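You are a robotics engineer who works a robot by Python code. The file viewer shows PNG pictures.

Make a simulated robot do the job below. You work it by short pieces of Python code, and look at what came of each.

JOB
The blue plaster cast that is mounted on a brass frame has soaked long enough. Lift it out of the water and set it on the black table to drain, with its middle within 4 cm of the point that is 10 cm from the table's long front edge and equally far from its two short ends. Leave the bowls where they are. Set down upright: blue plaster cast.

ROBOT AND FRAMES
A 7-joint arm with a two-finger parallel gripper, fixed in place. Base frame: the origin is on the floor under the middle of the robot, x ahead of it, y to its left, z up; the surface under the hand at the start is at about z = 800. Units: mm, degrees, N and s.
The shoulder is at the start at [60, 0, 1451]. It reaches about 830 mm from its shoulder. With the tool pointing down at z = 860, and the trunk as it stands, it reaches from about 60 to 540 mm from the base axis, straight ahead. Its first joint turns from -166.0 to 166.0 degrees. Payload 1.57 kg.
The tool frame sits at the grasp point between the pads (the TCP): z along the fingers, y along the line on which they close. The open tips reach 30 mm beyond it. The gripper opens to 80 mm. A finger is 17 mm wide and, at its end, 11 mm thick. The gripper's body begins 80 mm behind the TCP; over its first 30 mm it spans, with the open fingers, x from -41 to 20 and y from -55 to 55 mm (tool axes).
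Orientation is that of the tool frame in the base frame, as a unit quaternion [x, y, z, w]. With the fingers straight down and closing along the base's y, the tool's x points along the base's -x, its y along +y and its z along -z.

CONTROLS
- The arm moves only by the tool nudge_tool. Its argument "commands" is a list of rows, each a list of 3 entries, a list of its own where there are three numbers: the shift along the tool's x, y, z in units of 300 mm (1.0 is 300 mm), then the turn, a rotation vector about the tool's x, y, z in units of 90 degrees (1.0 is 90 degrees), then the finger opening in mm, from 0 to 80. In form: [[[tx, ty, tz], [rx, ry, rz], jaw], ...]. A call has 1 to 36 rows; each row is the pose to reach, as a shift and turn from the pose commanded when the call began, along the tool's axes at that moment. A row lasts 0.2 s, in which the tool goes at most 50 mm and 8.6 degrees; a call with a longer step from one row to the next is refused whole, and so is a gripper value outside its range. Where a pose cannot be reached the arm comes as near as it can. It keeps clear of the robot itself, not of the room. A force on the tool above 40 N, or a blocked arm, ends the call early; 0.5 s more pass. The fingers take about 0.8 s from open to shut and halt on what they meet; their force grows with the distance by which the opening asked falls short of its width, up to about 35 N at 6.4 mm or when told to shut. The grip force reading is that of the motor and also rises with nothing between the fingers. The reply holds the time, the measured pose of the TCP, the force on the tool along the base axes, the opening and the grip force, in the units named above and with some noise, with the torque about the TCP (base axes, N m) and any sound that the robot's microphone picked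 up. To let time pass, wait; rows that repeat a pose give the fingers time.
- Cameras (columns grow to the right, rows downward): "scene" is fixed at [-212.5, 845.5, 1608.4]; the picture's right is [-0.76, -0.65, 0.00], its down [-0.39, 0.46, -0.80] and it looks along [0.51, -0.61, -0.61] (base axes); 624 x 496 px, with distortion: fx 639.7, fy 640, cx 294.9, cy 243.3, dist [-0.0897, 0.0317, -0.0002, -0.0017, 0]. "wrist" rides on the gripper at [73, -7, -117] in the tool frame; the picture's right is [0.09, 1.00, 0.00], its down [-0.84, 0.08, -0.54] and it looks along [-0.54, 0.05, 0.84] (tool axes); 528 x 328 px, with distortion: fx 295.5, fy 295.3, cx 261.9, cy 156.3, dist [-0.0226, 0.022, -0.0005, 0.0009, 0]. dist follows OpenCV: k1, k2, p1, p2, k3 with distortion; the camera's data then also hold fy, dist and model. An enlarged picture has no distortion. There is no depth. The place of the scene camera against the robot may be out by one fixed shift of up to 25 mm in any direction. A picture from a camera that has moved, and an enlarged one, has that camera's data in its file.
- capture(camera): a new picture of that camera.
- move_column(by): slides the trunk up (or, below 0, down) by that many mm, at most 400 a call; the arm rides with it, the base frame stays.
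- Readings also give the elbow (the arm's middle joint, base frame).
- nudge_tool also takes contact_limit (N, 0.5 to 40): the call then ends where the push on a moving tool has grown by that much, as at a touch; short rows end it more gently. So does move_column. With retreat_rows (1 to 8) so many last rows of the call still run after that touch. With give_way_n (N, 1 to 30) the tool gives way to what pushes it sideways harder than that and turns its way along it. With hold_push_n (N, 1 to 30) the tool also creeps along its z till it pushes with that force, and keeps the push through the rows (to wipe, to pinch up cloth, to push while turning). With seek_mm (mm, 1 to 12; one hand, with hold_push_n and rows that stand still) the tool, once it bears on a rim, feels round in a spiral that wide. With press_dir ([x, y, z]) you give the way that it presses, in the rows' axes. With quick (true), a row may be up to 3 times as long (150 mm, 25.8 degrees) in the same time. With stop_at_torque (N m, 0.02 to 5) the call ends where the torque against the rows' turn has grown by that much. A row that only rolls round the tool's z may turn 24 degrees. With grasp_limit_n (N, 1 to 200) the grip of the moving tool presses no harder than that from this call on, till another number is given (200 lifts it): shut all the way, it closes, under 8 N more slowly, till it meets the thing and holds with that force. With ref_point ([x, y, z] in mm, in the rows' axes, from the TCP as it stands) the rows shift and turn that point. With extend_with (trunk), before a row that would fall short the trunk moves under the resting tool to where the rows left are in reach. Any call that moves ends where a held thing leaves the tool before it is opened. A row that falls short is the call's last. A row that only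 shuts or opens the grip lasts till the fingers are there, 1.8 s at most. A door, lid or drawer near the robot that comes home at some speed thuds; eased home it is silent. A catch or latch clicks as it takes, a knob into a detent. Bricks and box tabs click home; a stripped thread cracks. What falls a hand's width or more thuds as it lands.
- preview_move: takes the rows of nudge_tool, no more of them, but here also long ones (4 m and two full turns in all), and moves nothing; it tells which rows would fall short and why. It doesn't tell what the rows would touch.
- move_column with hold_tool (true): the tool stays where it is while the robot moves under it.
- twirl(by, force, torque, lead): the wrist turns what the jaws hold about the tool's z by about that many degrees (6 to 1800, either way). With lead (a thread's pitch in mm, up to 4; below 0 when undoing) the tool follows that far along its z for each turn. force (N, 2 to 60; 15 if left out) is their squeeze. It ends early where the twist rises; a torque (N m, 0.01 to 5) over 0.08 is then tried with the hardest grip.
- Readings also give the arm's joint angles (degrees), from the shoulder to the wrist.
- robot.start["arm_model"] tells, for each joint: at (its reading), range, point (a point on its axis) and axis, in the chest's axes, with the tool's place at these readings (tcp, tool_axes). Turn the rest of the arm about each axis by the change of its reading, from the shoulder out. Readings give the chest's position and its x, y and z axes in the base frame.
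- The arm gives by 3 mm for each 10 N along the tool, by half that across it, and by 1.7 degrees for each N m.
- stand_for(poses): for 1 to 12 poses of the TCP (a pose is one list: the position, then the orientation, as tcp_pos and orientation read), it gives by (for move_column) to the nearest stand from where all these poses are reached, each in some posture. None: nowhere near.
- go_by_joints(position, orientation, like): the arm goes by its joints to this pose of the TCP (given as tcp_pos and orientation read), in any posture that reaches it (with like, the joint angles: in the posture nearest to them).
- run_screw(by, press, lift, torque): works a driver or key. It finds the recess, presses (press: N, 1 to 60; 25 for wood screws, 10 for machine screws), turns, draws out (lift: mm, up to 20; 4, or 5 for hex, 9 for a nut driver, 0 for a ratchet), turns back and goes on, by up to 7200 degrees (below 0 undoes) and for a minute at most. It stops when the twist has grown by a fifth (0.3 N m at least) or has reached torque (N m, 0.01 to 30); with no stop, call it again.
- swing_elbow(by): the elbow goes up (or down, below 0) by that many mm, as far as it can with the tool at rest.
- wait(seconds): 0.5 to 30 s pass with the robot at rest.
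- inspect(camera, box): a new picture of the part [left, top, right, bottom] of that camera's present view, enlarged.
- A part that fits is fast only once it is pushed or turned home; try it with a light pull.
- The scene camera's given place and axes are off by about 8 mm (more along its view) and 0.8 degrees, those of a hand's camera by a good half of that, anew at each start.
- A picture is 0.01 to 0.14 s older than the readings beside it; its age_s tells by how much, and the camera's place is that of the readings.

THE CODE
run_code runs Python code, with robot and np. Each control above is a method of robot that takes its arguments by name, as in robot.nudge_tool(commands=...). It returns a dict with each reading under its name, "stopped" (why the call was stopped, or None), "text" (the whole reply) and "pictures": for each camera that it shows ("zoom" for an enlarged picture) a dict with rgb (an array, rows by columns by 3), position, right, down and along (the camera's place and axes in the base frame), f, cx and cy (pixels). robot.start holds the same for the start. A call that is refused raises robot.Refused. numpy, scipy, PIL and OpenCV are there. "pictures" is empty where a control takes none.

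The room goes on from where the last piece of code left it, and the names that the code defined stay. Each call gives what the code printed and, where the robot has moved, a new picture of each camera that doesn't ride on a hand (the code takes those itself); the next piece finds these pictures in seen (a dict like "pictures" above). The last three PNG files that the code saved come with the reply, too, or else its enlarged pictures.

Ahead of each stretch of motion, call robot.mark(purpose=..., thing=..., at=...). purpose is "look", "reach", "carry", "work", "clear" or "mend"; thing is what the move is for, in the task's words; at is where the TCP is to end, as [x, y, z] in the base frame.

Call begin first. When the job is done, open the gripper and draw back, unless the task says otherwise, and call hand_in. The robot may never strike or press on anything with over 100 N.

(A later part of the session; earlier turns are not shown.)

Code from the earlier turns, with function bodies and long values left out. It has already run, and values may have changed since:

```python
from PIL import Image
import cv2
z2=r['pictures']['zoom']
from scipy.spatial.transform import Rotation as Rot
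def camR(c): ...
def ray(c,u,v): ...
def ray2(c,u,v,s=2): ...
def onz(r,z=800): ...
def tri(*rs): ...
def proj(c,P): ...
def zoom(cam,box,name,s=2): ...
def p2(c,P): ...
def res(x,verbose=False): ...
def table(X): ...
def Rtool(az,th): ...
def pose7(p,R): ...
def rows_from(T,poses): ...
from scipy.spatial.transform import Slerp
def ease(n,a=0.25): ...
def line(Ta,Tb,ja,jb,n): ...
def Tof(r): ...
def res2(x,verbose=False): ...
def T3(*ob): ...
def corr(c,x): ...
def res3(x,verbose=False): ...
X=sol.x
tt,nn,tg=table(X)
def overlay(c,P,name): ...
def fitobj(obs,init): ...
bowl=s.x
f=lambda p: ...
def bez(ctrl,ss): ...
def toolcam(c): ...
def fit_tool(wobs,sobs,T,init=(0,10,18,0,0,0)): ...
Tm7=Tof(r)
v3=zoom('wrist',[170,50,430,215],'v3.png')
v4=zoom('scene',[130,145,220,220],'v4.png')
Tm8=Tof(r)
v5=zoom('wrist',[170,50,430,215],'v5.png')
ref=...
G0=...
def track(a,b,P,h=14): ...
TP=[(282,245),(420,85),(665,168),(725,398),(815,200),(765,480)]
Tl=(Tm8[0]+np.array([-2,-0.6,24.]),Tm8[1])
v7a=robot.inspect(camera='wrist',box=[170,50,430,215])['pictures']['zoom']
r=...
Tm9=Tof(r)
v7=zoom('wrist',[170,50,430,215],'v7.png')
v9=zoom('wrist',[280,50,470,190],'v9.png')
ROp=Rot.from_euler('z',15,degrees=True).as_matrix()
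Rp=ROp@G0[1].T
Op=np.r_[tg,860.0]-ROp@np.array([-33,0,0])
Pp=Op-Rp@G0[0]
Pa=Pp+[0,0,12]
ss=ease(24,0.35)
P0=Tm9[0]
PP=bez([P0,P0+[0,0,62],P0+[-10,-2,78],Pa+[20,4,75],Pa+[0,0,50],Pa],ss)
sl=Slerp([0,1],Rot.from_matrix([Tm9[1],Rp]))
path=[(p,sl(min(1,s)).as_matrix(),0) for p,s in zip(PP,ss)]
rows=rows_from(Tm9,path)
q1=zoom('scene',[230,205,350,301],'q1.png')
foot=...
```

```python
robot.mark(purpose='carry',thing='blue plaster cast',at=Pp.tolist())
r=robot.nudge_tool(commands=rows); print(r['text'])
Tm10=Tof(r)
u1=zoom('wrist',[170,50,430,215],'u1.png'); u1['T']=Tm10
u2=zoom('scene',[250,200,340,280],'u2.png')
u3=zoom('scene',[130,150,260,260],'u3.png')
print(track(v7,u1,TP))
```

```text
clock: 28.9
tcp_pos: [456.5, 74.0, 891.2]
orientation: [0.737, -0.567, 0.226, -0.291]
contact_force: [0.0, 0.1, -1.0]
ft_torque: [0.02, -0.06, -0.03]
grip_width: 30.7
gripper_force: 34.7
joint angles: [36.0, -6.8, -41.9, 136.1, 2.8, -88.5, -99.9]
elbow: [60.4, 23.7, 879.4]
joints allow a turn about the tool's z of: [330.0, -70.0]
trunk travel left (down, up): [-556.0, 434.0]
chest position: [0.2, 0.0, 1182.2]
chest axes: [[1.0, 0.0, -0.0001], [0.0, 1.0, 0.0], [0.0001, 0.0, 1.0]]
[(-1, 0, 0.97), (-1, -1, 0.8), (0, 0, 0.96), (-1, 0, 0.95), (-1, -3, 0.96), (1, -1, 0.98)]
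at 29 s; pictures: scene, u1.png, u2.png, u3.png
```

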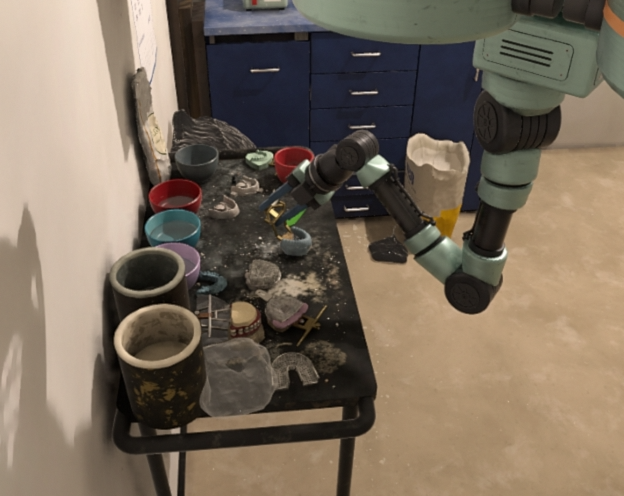

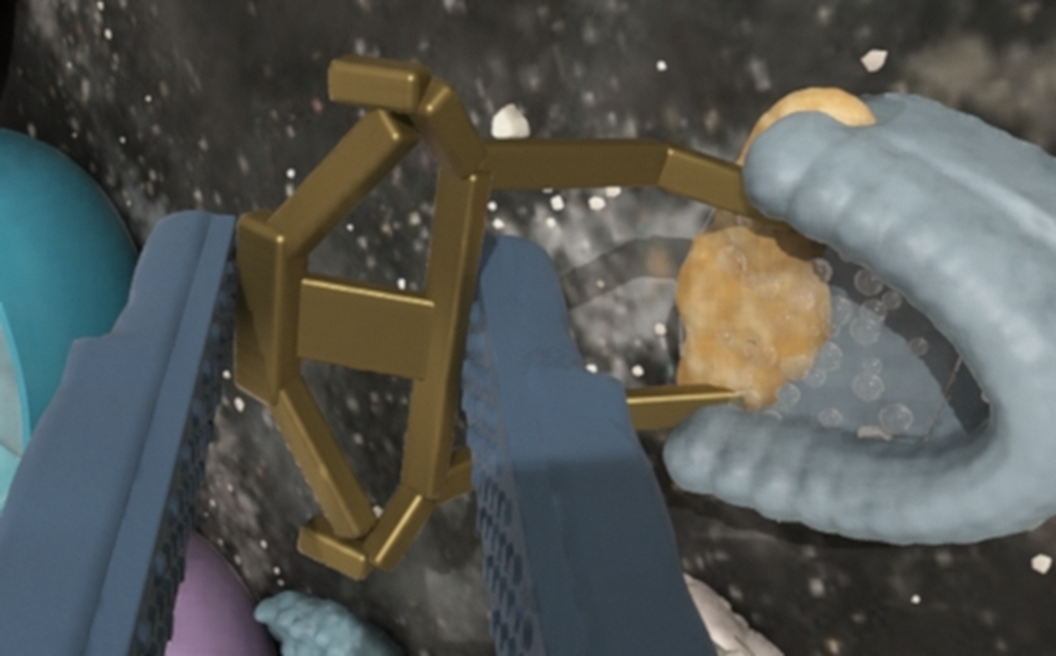

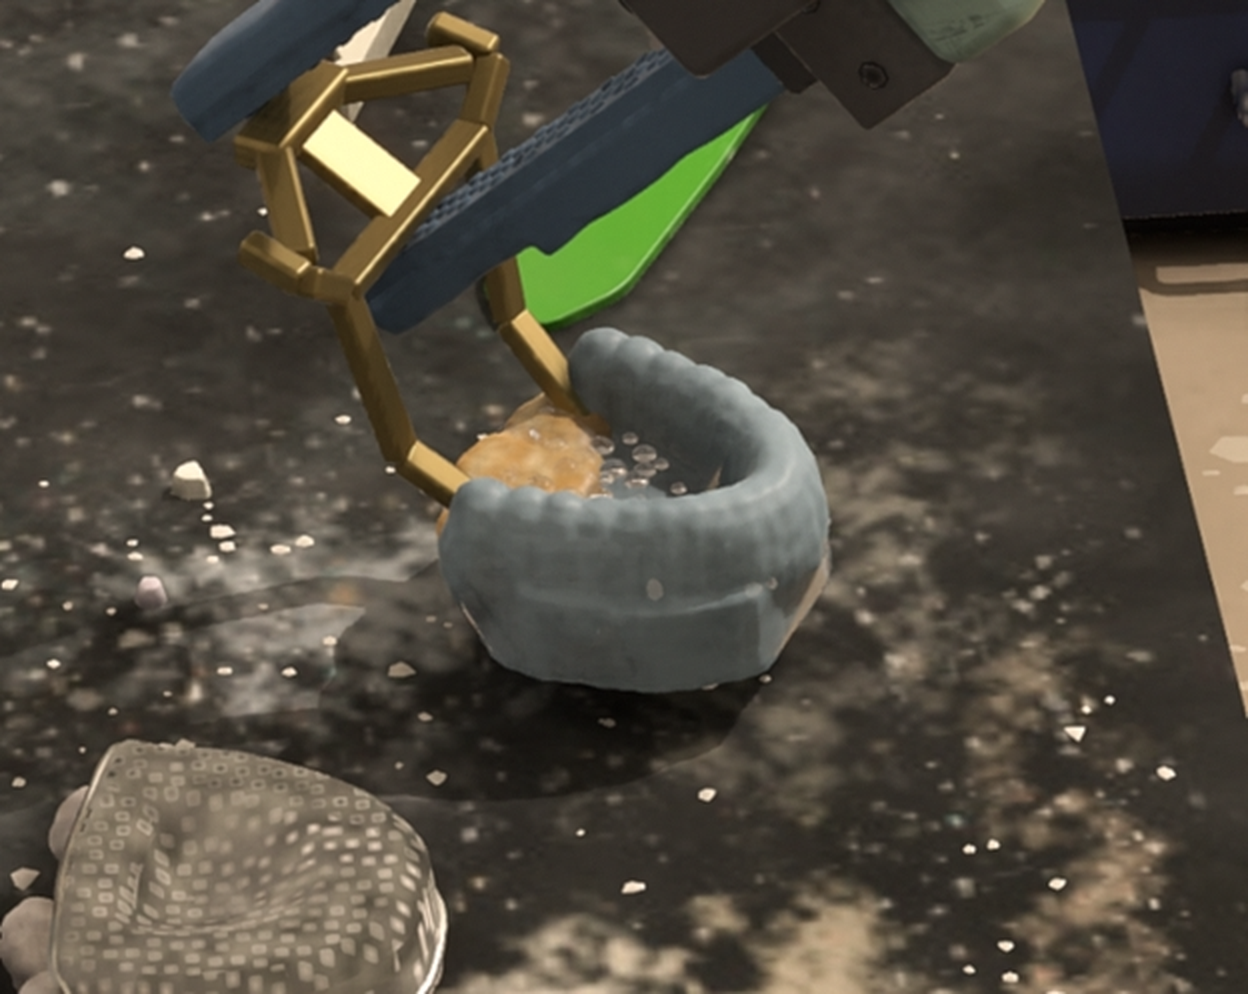

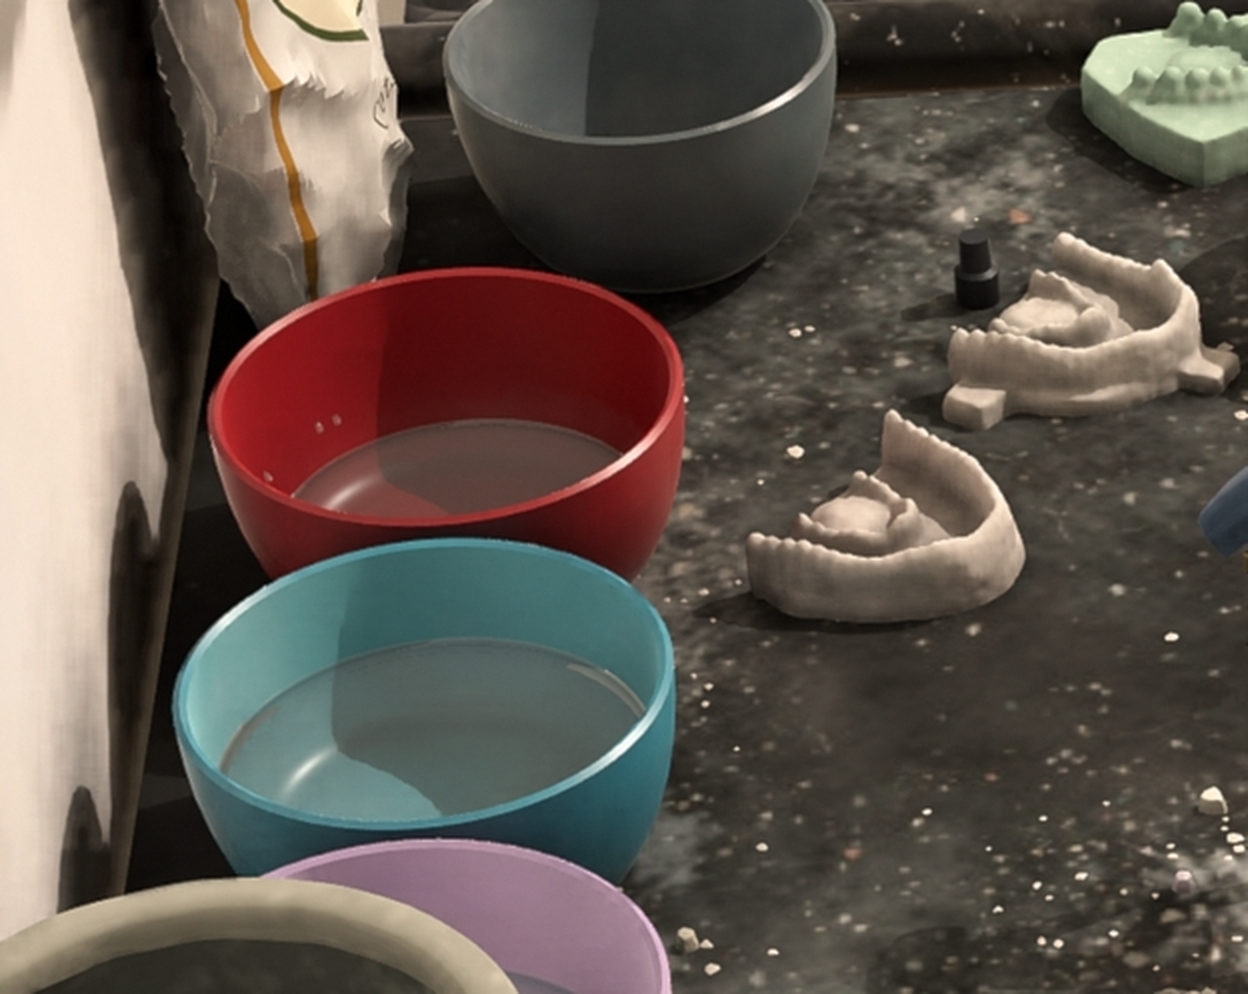

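```python
robot.mark(purpose='carry',thing='blue plaster cast',at=Pp.tolist())
dz=[2,5,7.5]+list(np.arange(9,21,1.2))
r=robot.nudge_tool(commands=rows_from(Tm10,[(Tm10[0]-[0,0,d],Tm10[1],0) for d in dz]),contact_limit=2.5); print(r['text'])
Tm11=Tof(r)
u4=zoom('wrist',[170,50,430,215],'u4.png'); u4['T']=Tm11
u5=zoom('scene',[250,200,340,280],'u5.png')
print(track(u1,u4,TP))
```

```text
clock: 31.1
tcp_pos: [457.2, 73.5, 879.8]
orientation: [0.737, -0.567, 0.224, -0.291]
contact_force: [1.0, 0.0, -0.7]
ft_torque: [0.0, -0.05, -0.01]
grip_width: 30.7
gripper_force: 34.5
joint angles: [35.9, -8.6, -41.1, 135.0, 2.5, -86.1, -101.3]
elbow: [55.4, 29.1, 882.4]
joints allow a turn about the tool's z of: [330.0, -70.0]
trunk travel left (down, up): [-556.0, 434.0]
chest position: [0.1, 0.0, 1182.2]
chest axes: [[1.0, 0.0, 0.0], [0.0, 1.0, 0.0], [0.0, 0.0, 1.0]]
stopped in row 8: the force on the tool changed by as much as was asked; the commanded pose now lies on the row's line, as far along as the tool got
[(0, 0, 1.0), (-1, 0, 0.99), (1, 1, 0.99), (0, 2, 0.96), (2, 2, 0.99), (1, 2, 0.97)]
at 31 s; pictures: scene, u4.png, u5.png
```

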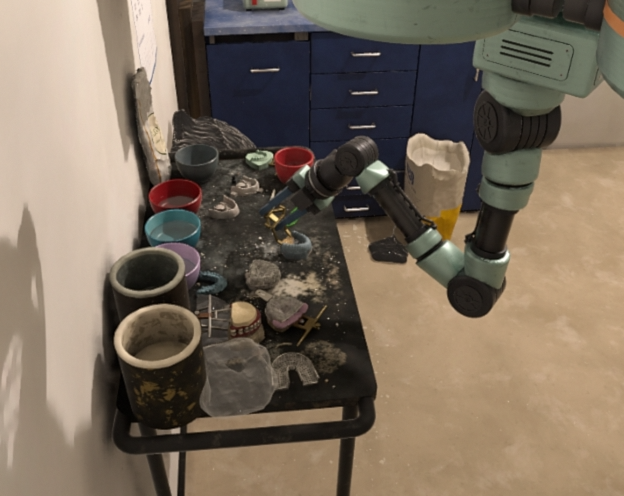

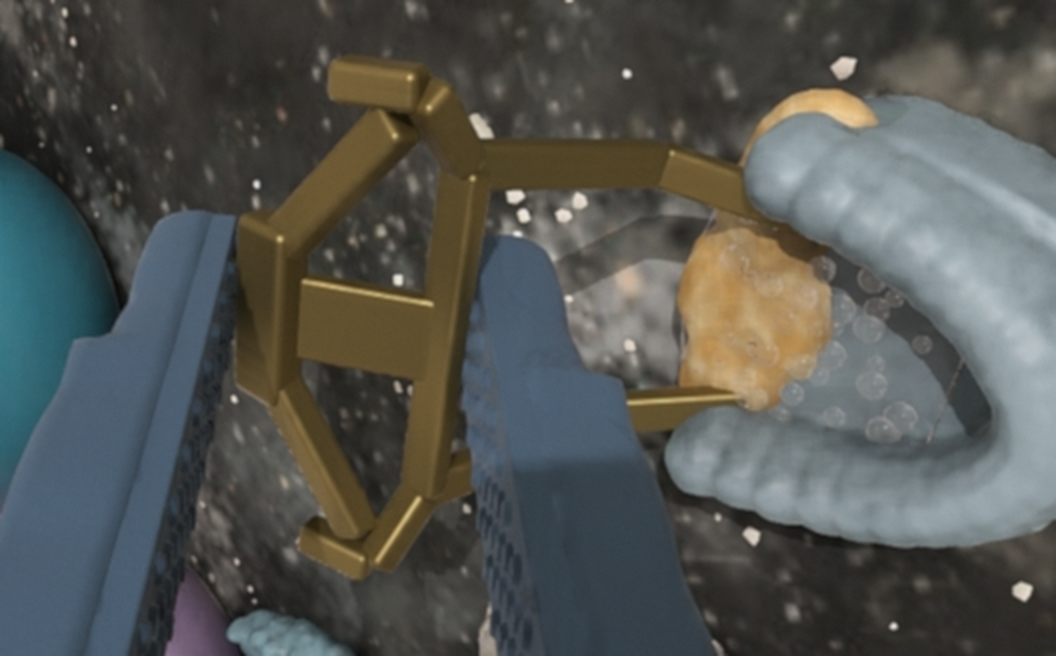

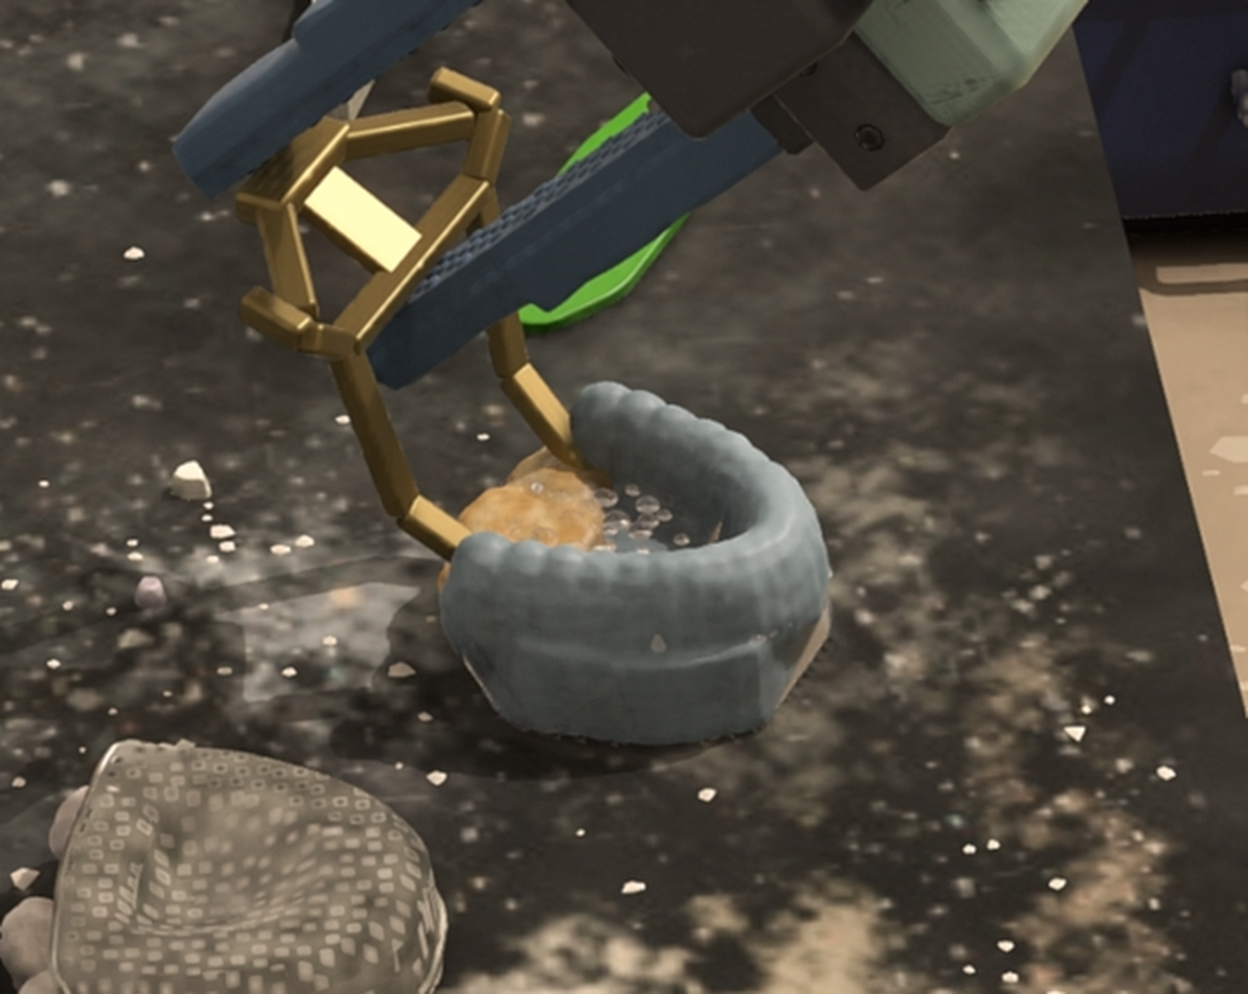

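```python
P0=Tm11[0]; zz=Tm11[1][:,2]; Pe=P0-55*zz+[0,0,80]
ss=ease(10,0.4); PP=bez([P0,P0-45*zz,P0-55*zz,Pe],ss)
path=[(P0,Tm11[1],34),(P0,Tm11[1],48)]+[(p,Tm11[1],48+32*np.clip((s-0.2)/0.6,0,1)) for p,s in zip(PP,ss)]
rows=rows_from(Tm11,path); pv=robot.preview_move(commands=rows)['text']; print(pv)
if pv.startswith('every row'):
    robot.mark(purpose='clear',thing='blue plaster cast',at=Pe.tolist())
    r=robot.nudge_tool(commands=rows); print(r['text'])
    Tm12=Tof(r)
    e1=zoom('scene',[250,200,340,280],'e1.png')
    e2=zoom('wrist',[200,0,480,174],'e2.png'); e2['T']=Tm12
    e3=zoom('scene',[90,120,410,470],'e3.png')
```

```text
would fall short: row 8, 9, 10, 11, 12 (row 8: joint 4 at its end (1 is at the shoulder); short by 16.0 mm and 0.0 degrees; the last pose is in reach with the trunk moved by -100.0 mm; with extend_with the robot looks for a place from which the rows are in reach)
at 31 s; pictures: scene
```

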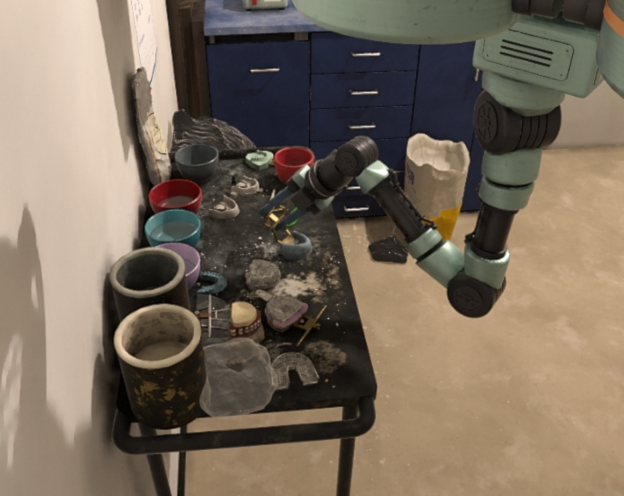

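```python
Pe=P0-38*zz
path=[(P0,Tm11[1],34),(P0,Tm11[1],48)]+line(Tm11,(Pe,Tm11[1]),48,80,5)
rows=rows_from(Tm11,path); pv=robot.preview_move(commands=rows)['text']; print(pv)
if pv.startswith('every row'):
    robot.mark(purpose='clear',thing='blue plaster cast',at=(Pe+[0,0,110]).tolist())
    r=robot.nudge_tool(commands=rows); print(r['text'])
    if not r['stopped'] and np.linalg.norm(np.array(r['tcp_pos'])-Pe)<5:
        r=robot.move_column(by=110); print(r['text'])
    Tm12=Tof(r)
    e1=zoom('scene',[250,200,340,280],'e1.png')
    e2=zoom('wrist',[250,0,528,174],'e2.png'); e2['T']=Tm12
    e3=zoom('scene',[90,120,410,470],'e3.png')
```

```text
every row is in reach
clock: 33.1
tcp_pos: [431.8, 67.3, 907.6]
orientation: [0.737, -0.568, 0.225, -0.288]
contact_force: [-0.5, 0.5, 0.1]
ft_torque: [-0.01, -0.03, 0.0]
grip_width: 79.3
gripper_force: 0.1
joint angles: [35.3, -9.7, -40.3, 142.5, 2.0, -92.8, -101.8]
elbow: [48.2, 30.7, 885.8]
joints allow a turn about the tool's z of: [330.0, -70.0]
trunk travel left (down, up): [-556.0, 434.0]
chest position: [0.1, 0.0, 1182.2]
chest axes: [[1.0, 0.0, 0.0], [0.0, 1.0, 0.0], [0.0, 0.0, 1.0]]
clock: 35.0
tcp_pos: [431.5, 67.5, 1015.3]
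orientation: [0.737, -0.568, 0.226, -0.288]
contact_force: [0.8, 0.2, -0.5]
ft_torque: [-0.02, -0.01, -0.03]
grip_width: 79.3
gripper_force: 0.0
joint angles: [36.0, -9.9, -40.8, 142.5, 1.9, -92.8, -102.0]
elbow: [47.9, 35.1, 989.5]
trunk travel left (down, up): [-666.0, 324.0]
chest position: [-0.2, -0.3, 1291.4]
chest axes: [[1.0, 0.0, -0.0001], [0.0, 1.0, 0.0], [0.0001, 0.0, 1.0]]
at 35 s; pictures: scene, e1.png, e2.png, e3.png
```

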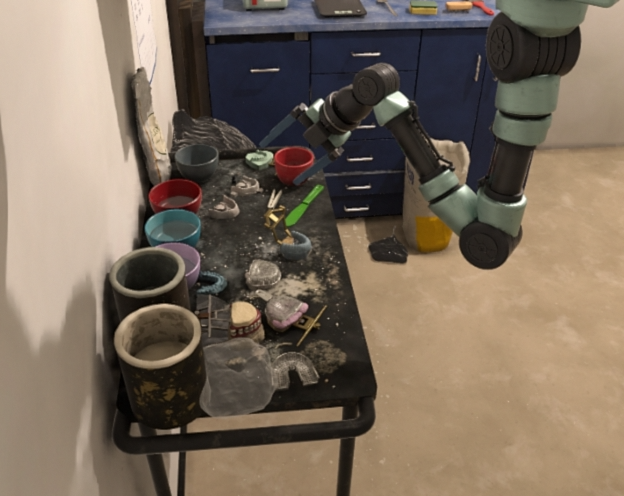

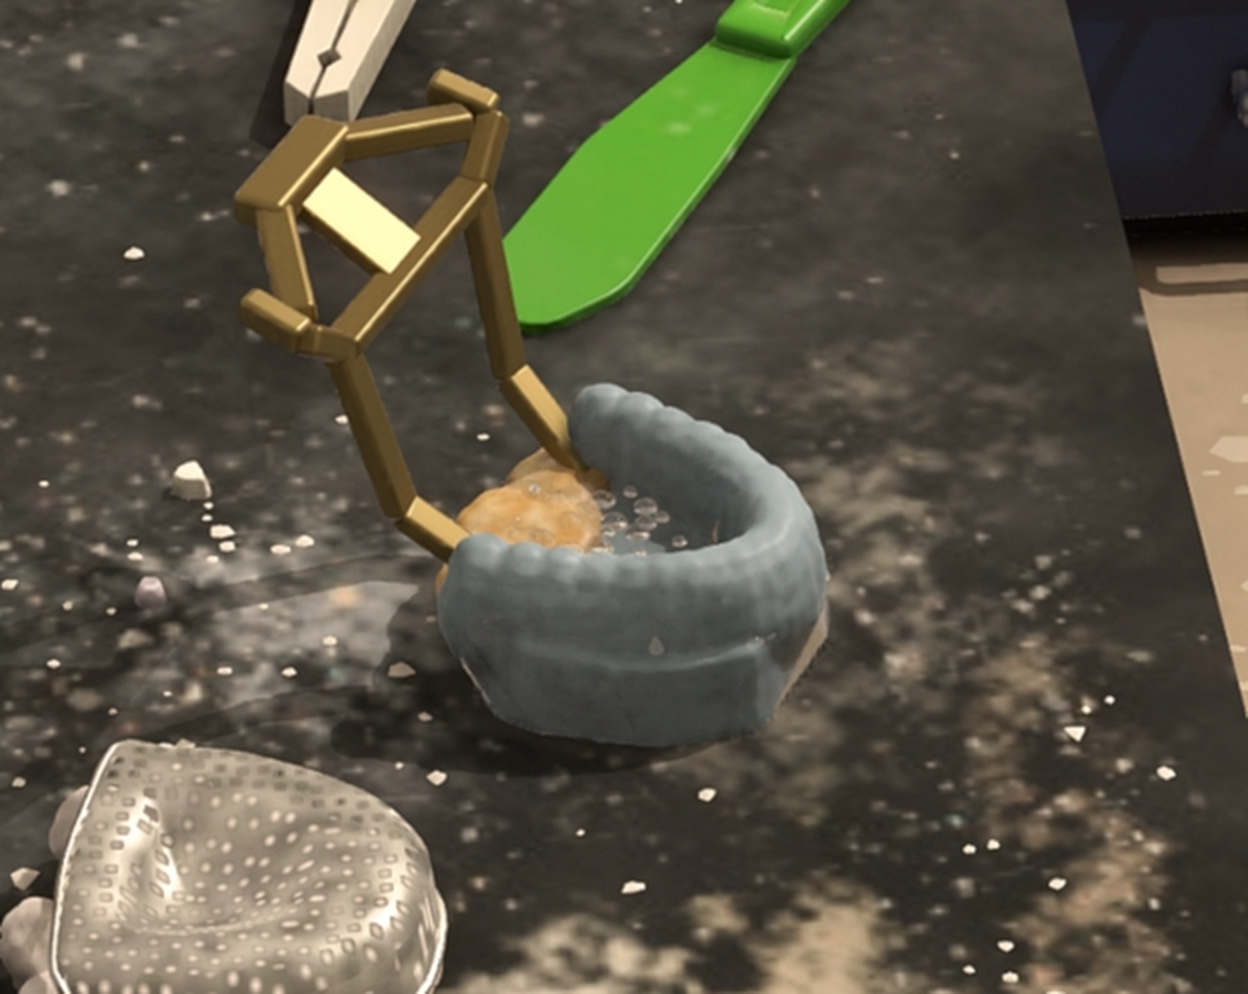

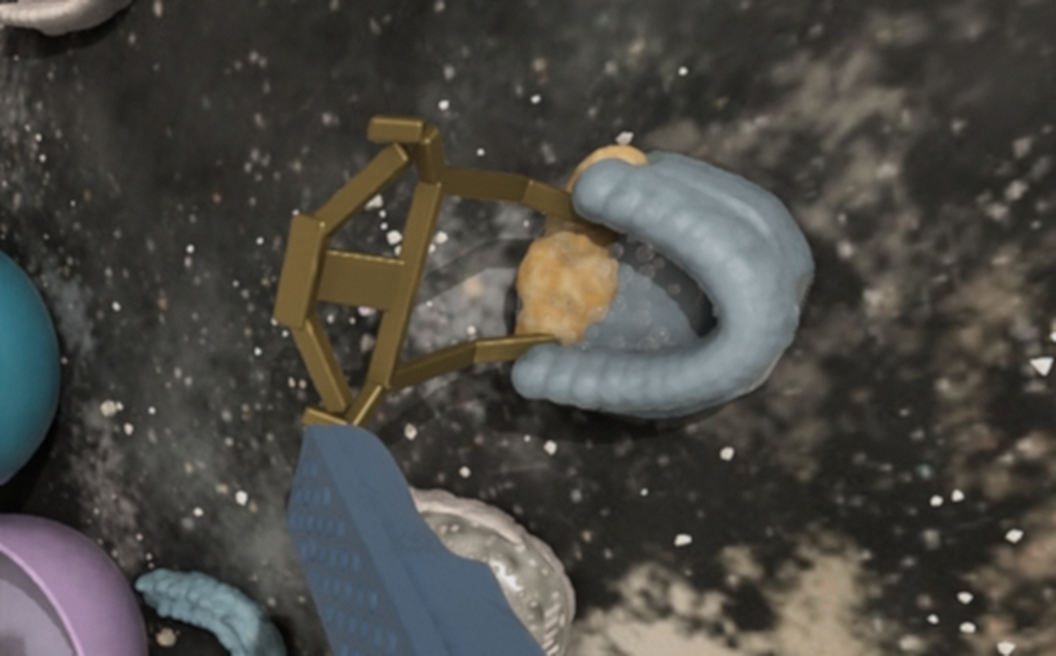

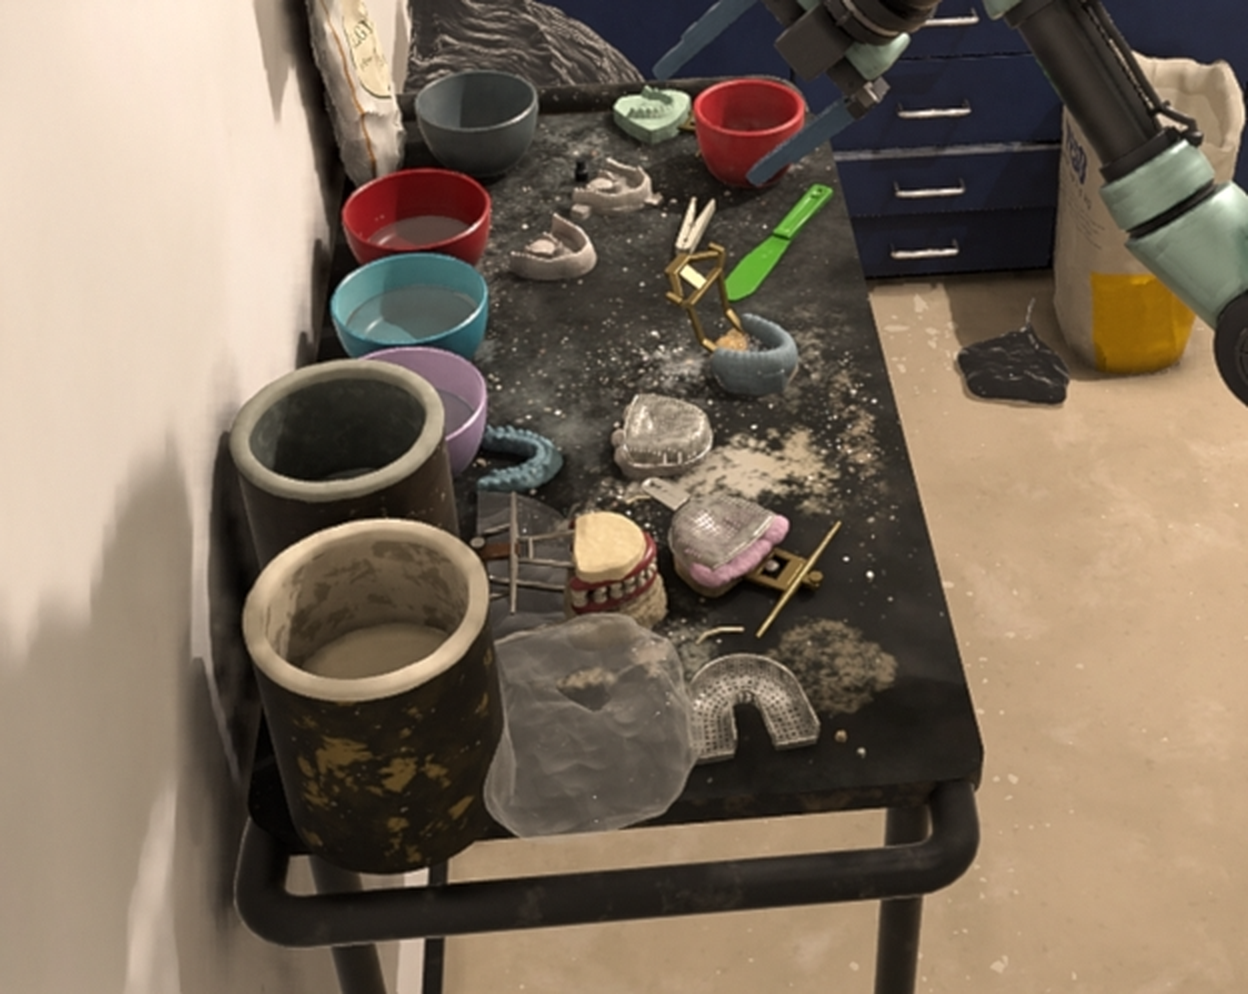

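```python
obs=[(e1,'topR',(343,127)),(e1,'topL',(280,203)),(e1,'crossR',(485,185)),(e1,'crossL',(356,341)),(e1,'kneeRo',(526,367)),(e1,'kneeLi',(417,500)),
(e2,'topR',(322,226)),(e2,'topL',(298,323)),(e2,'crossR',(436,187)),(e2,'crossL',(388,385)),(e2,'kneeRo',(531,180)),(e2,'kneeLi',(476,341))]
Of,Rf=fitobj(obs,np.r_[Op,15,0,0])
for n,u in (('plaster middle',-42),('middle with frame',-22)):
    p=(Of+Rf@np.array([u,0,-45]))[:2]; print(n,p,'from front edge',round(p@nn-245.5,1),'off mid-length',round((p-tg)@tt,1),'dist',round(np.linalg.norm(p-tg),1))
Image.fromarray(np.hstack([z2['rgb'],e3['rgb']])).save('cmp.png')
```

```text
pose [455.7  73.  860.4  14.8   0.3  -0.1] rms 3.214463391338481
plaster middle [414.9  62.2] from front edge 90.7 off mid-length 2.2 dist 9.5
middle with frame [434.3  67.3] from front edge 107.9 off mid-length -8.0 dist 11.3
at 35 s; pictures: cmp.png
```

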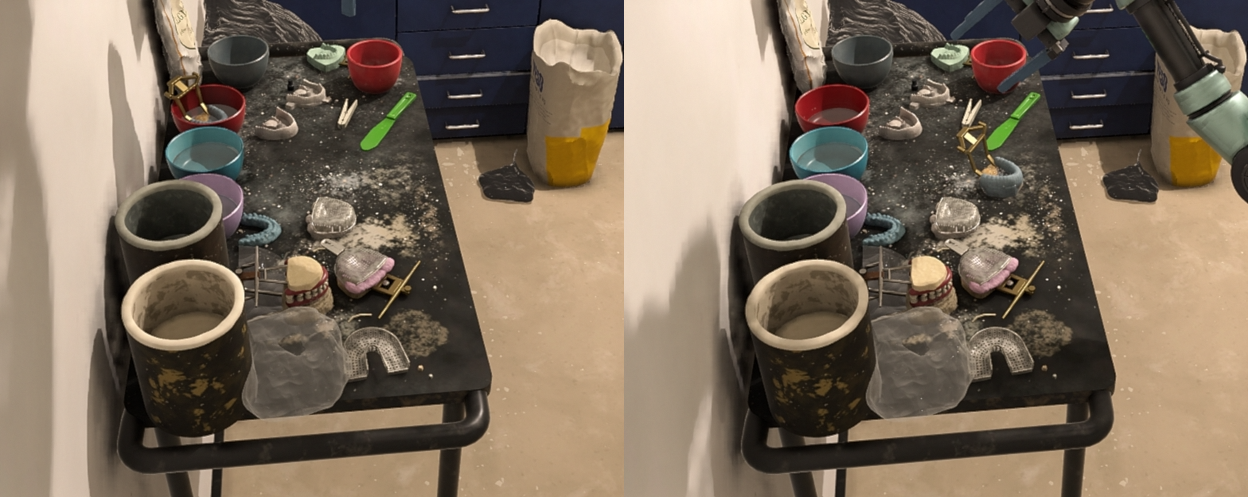

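Request:
hand_in()

```text
Handed in.
```

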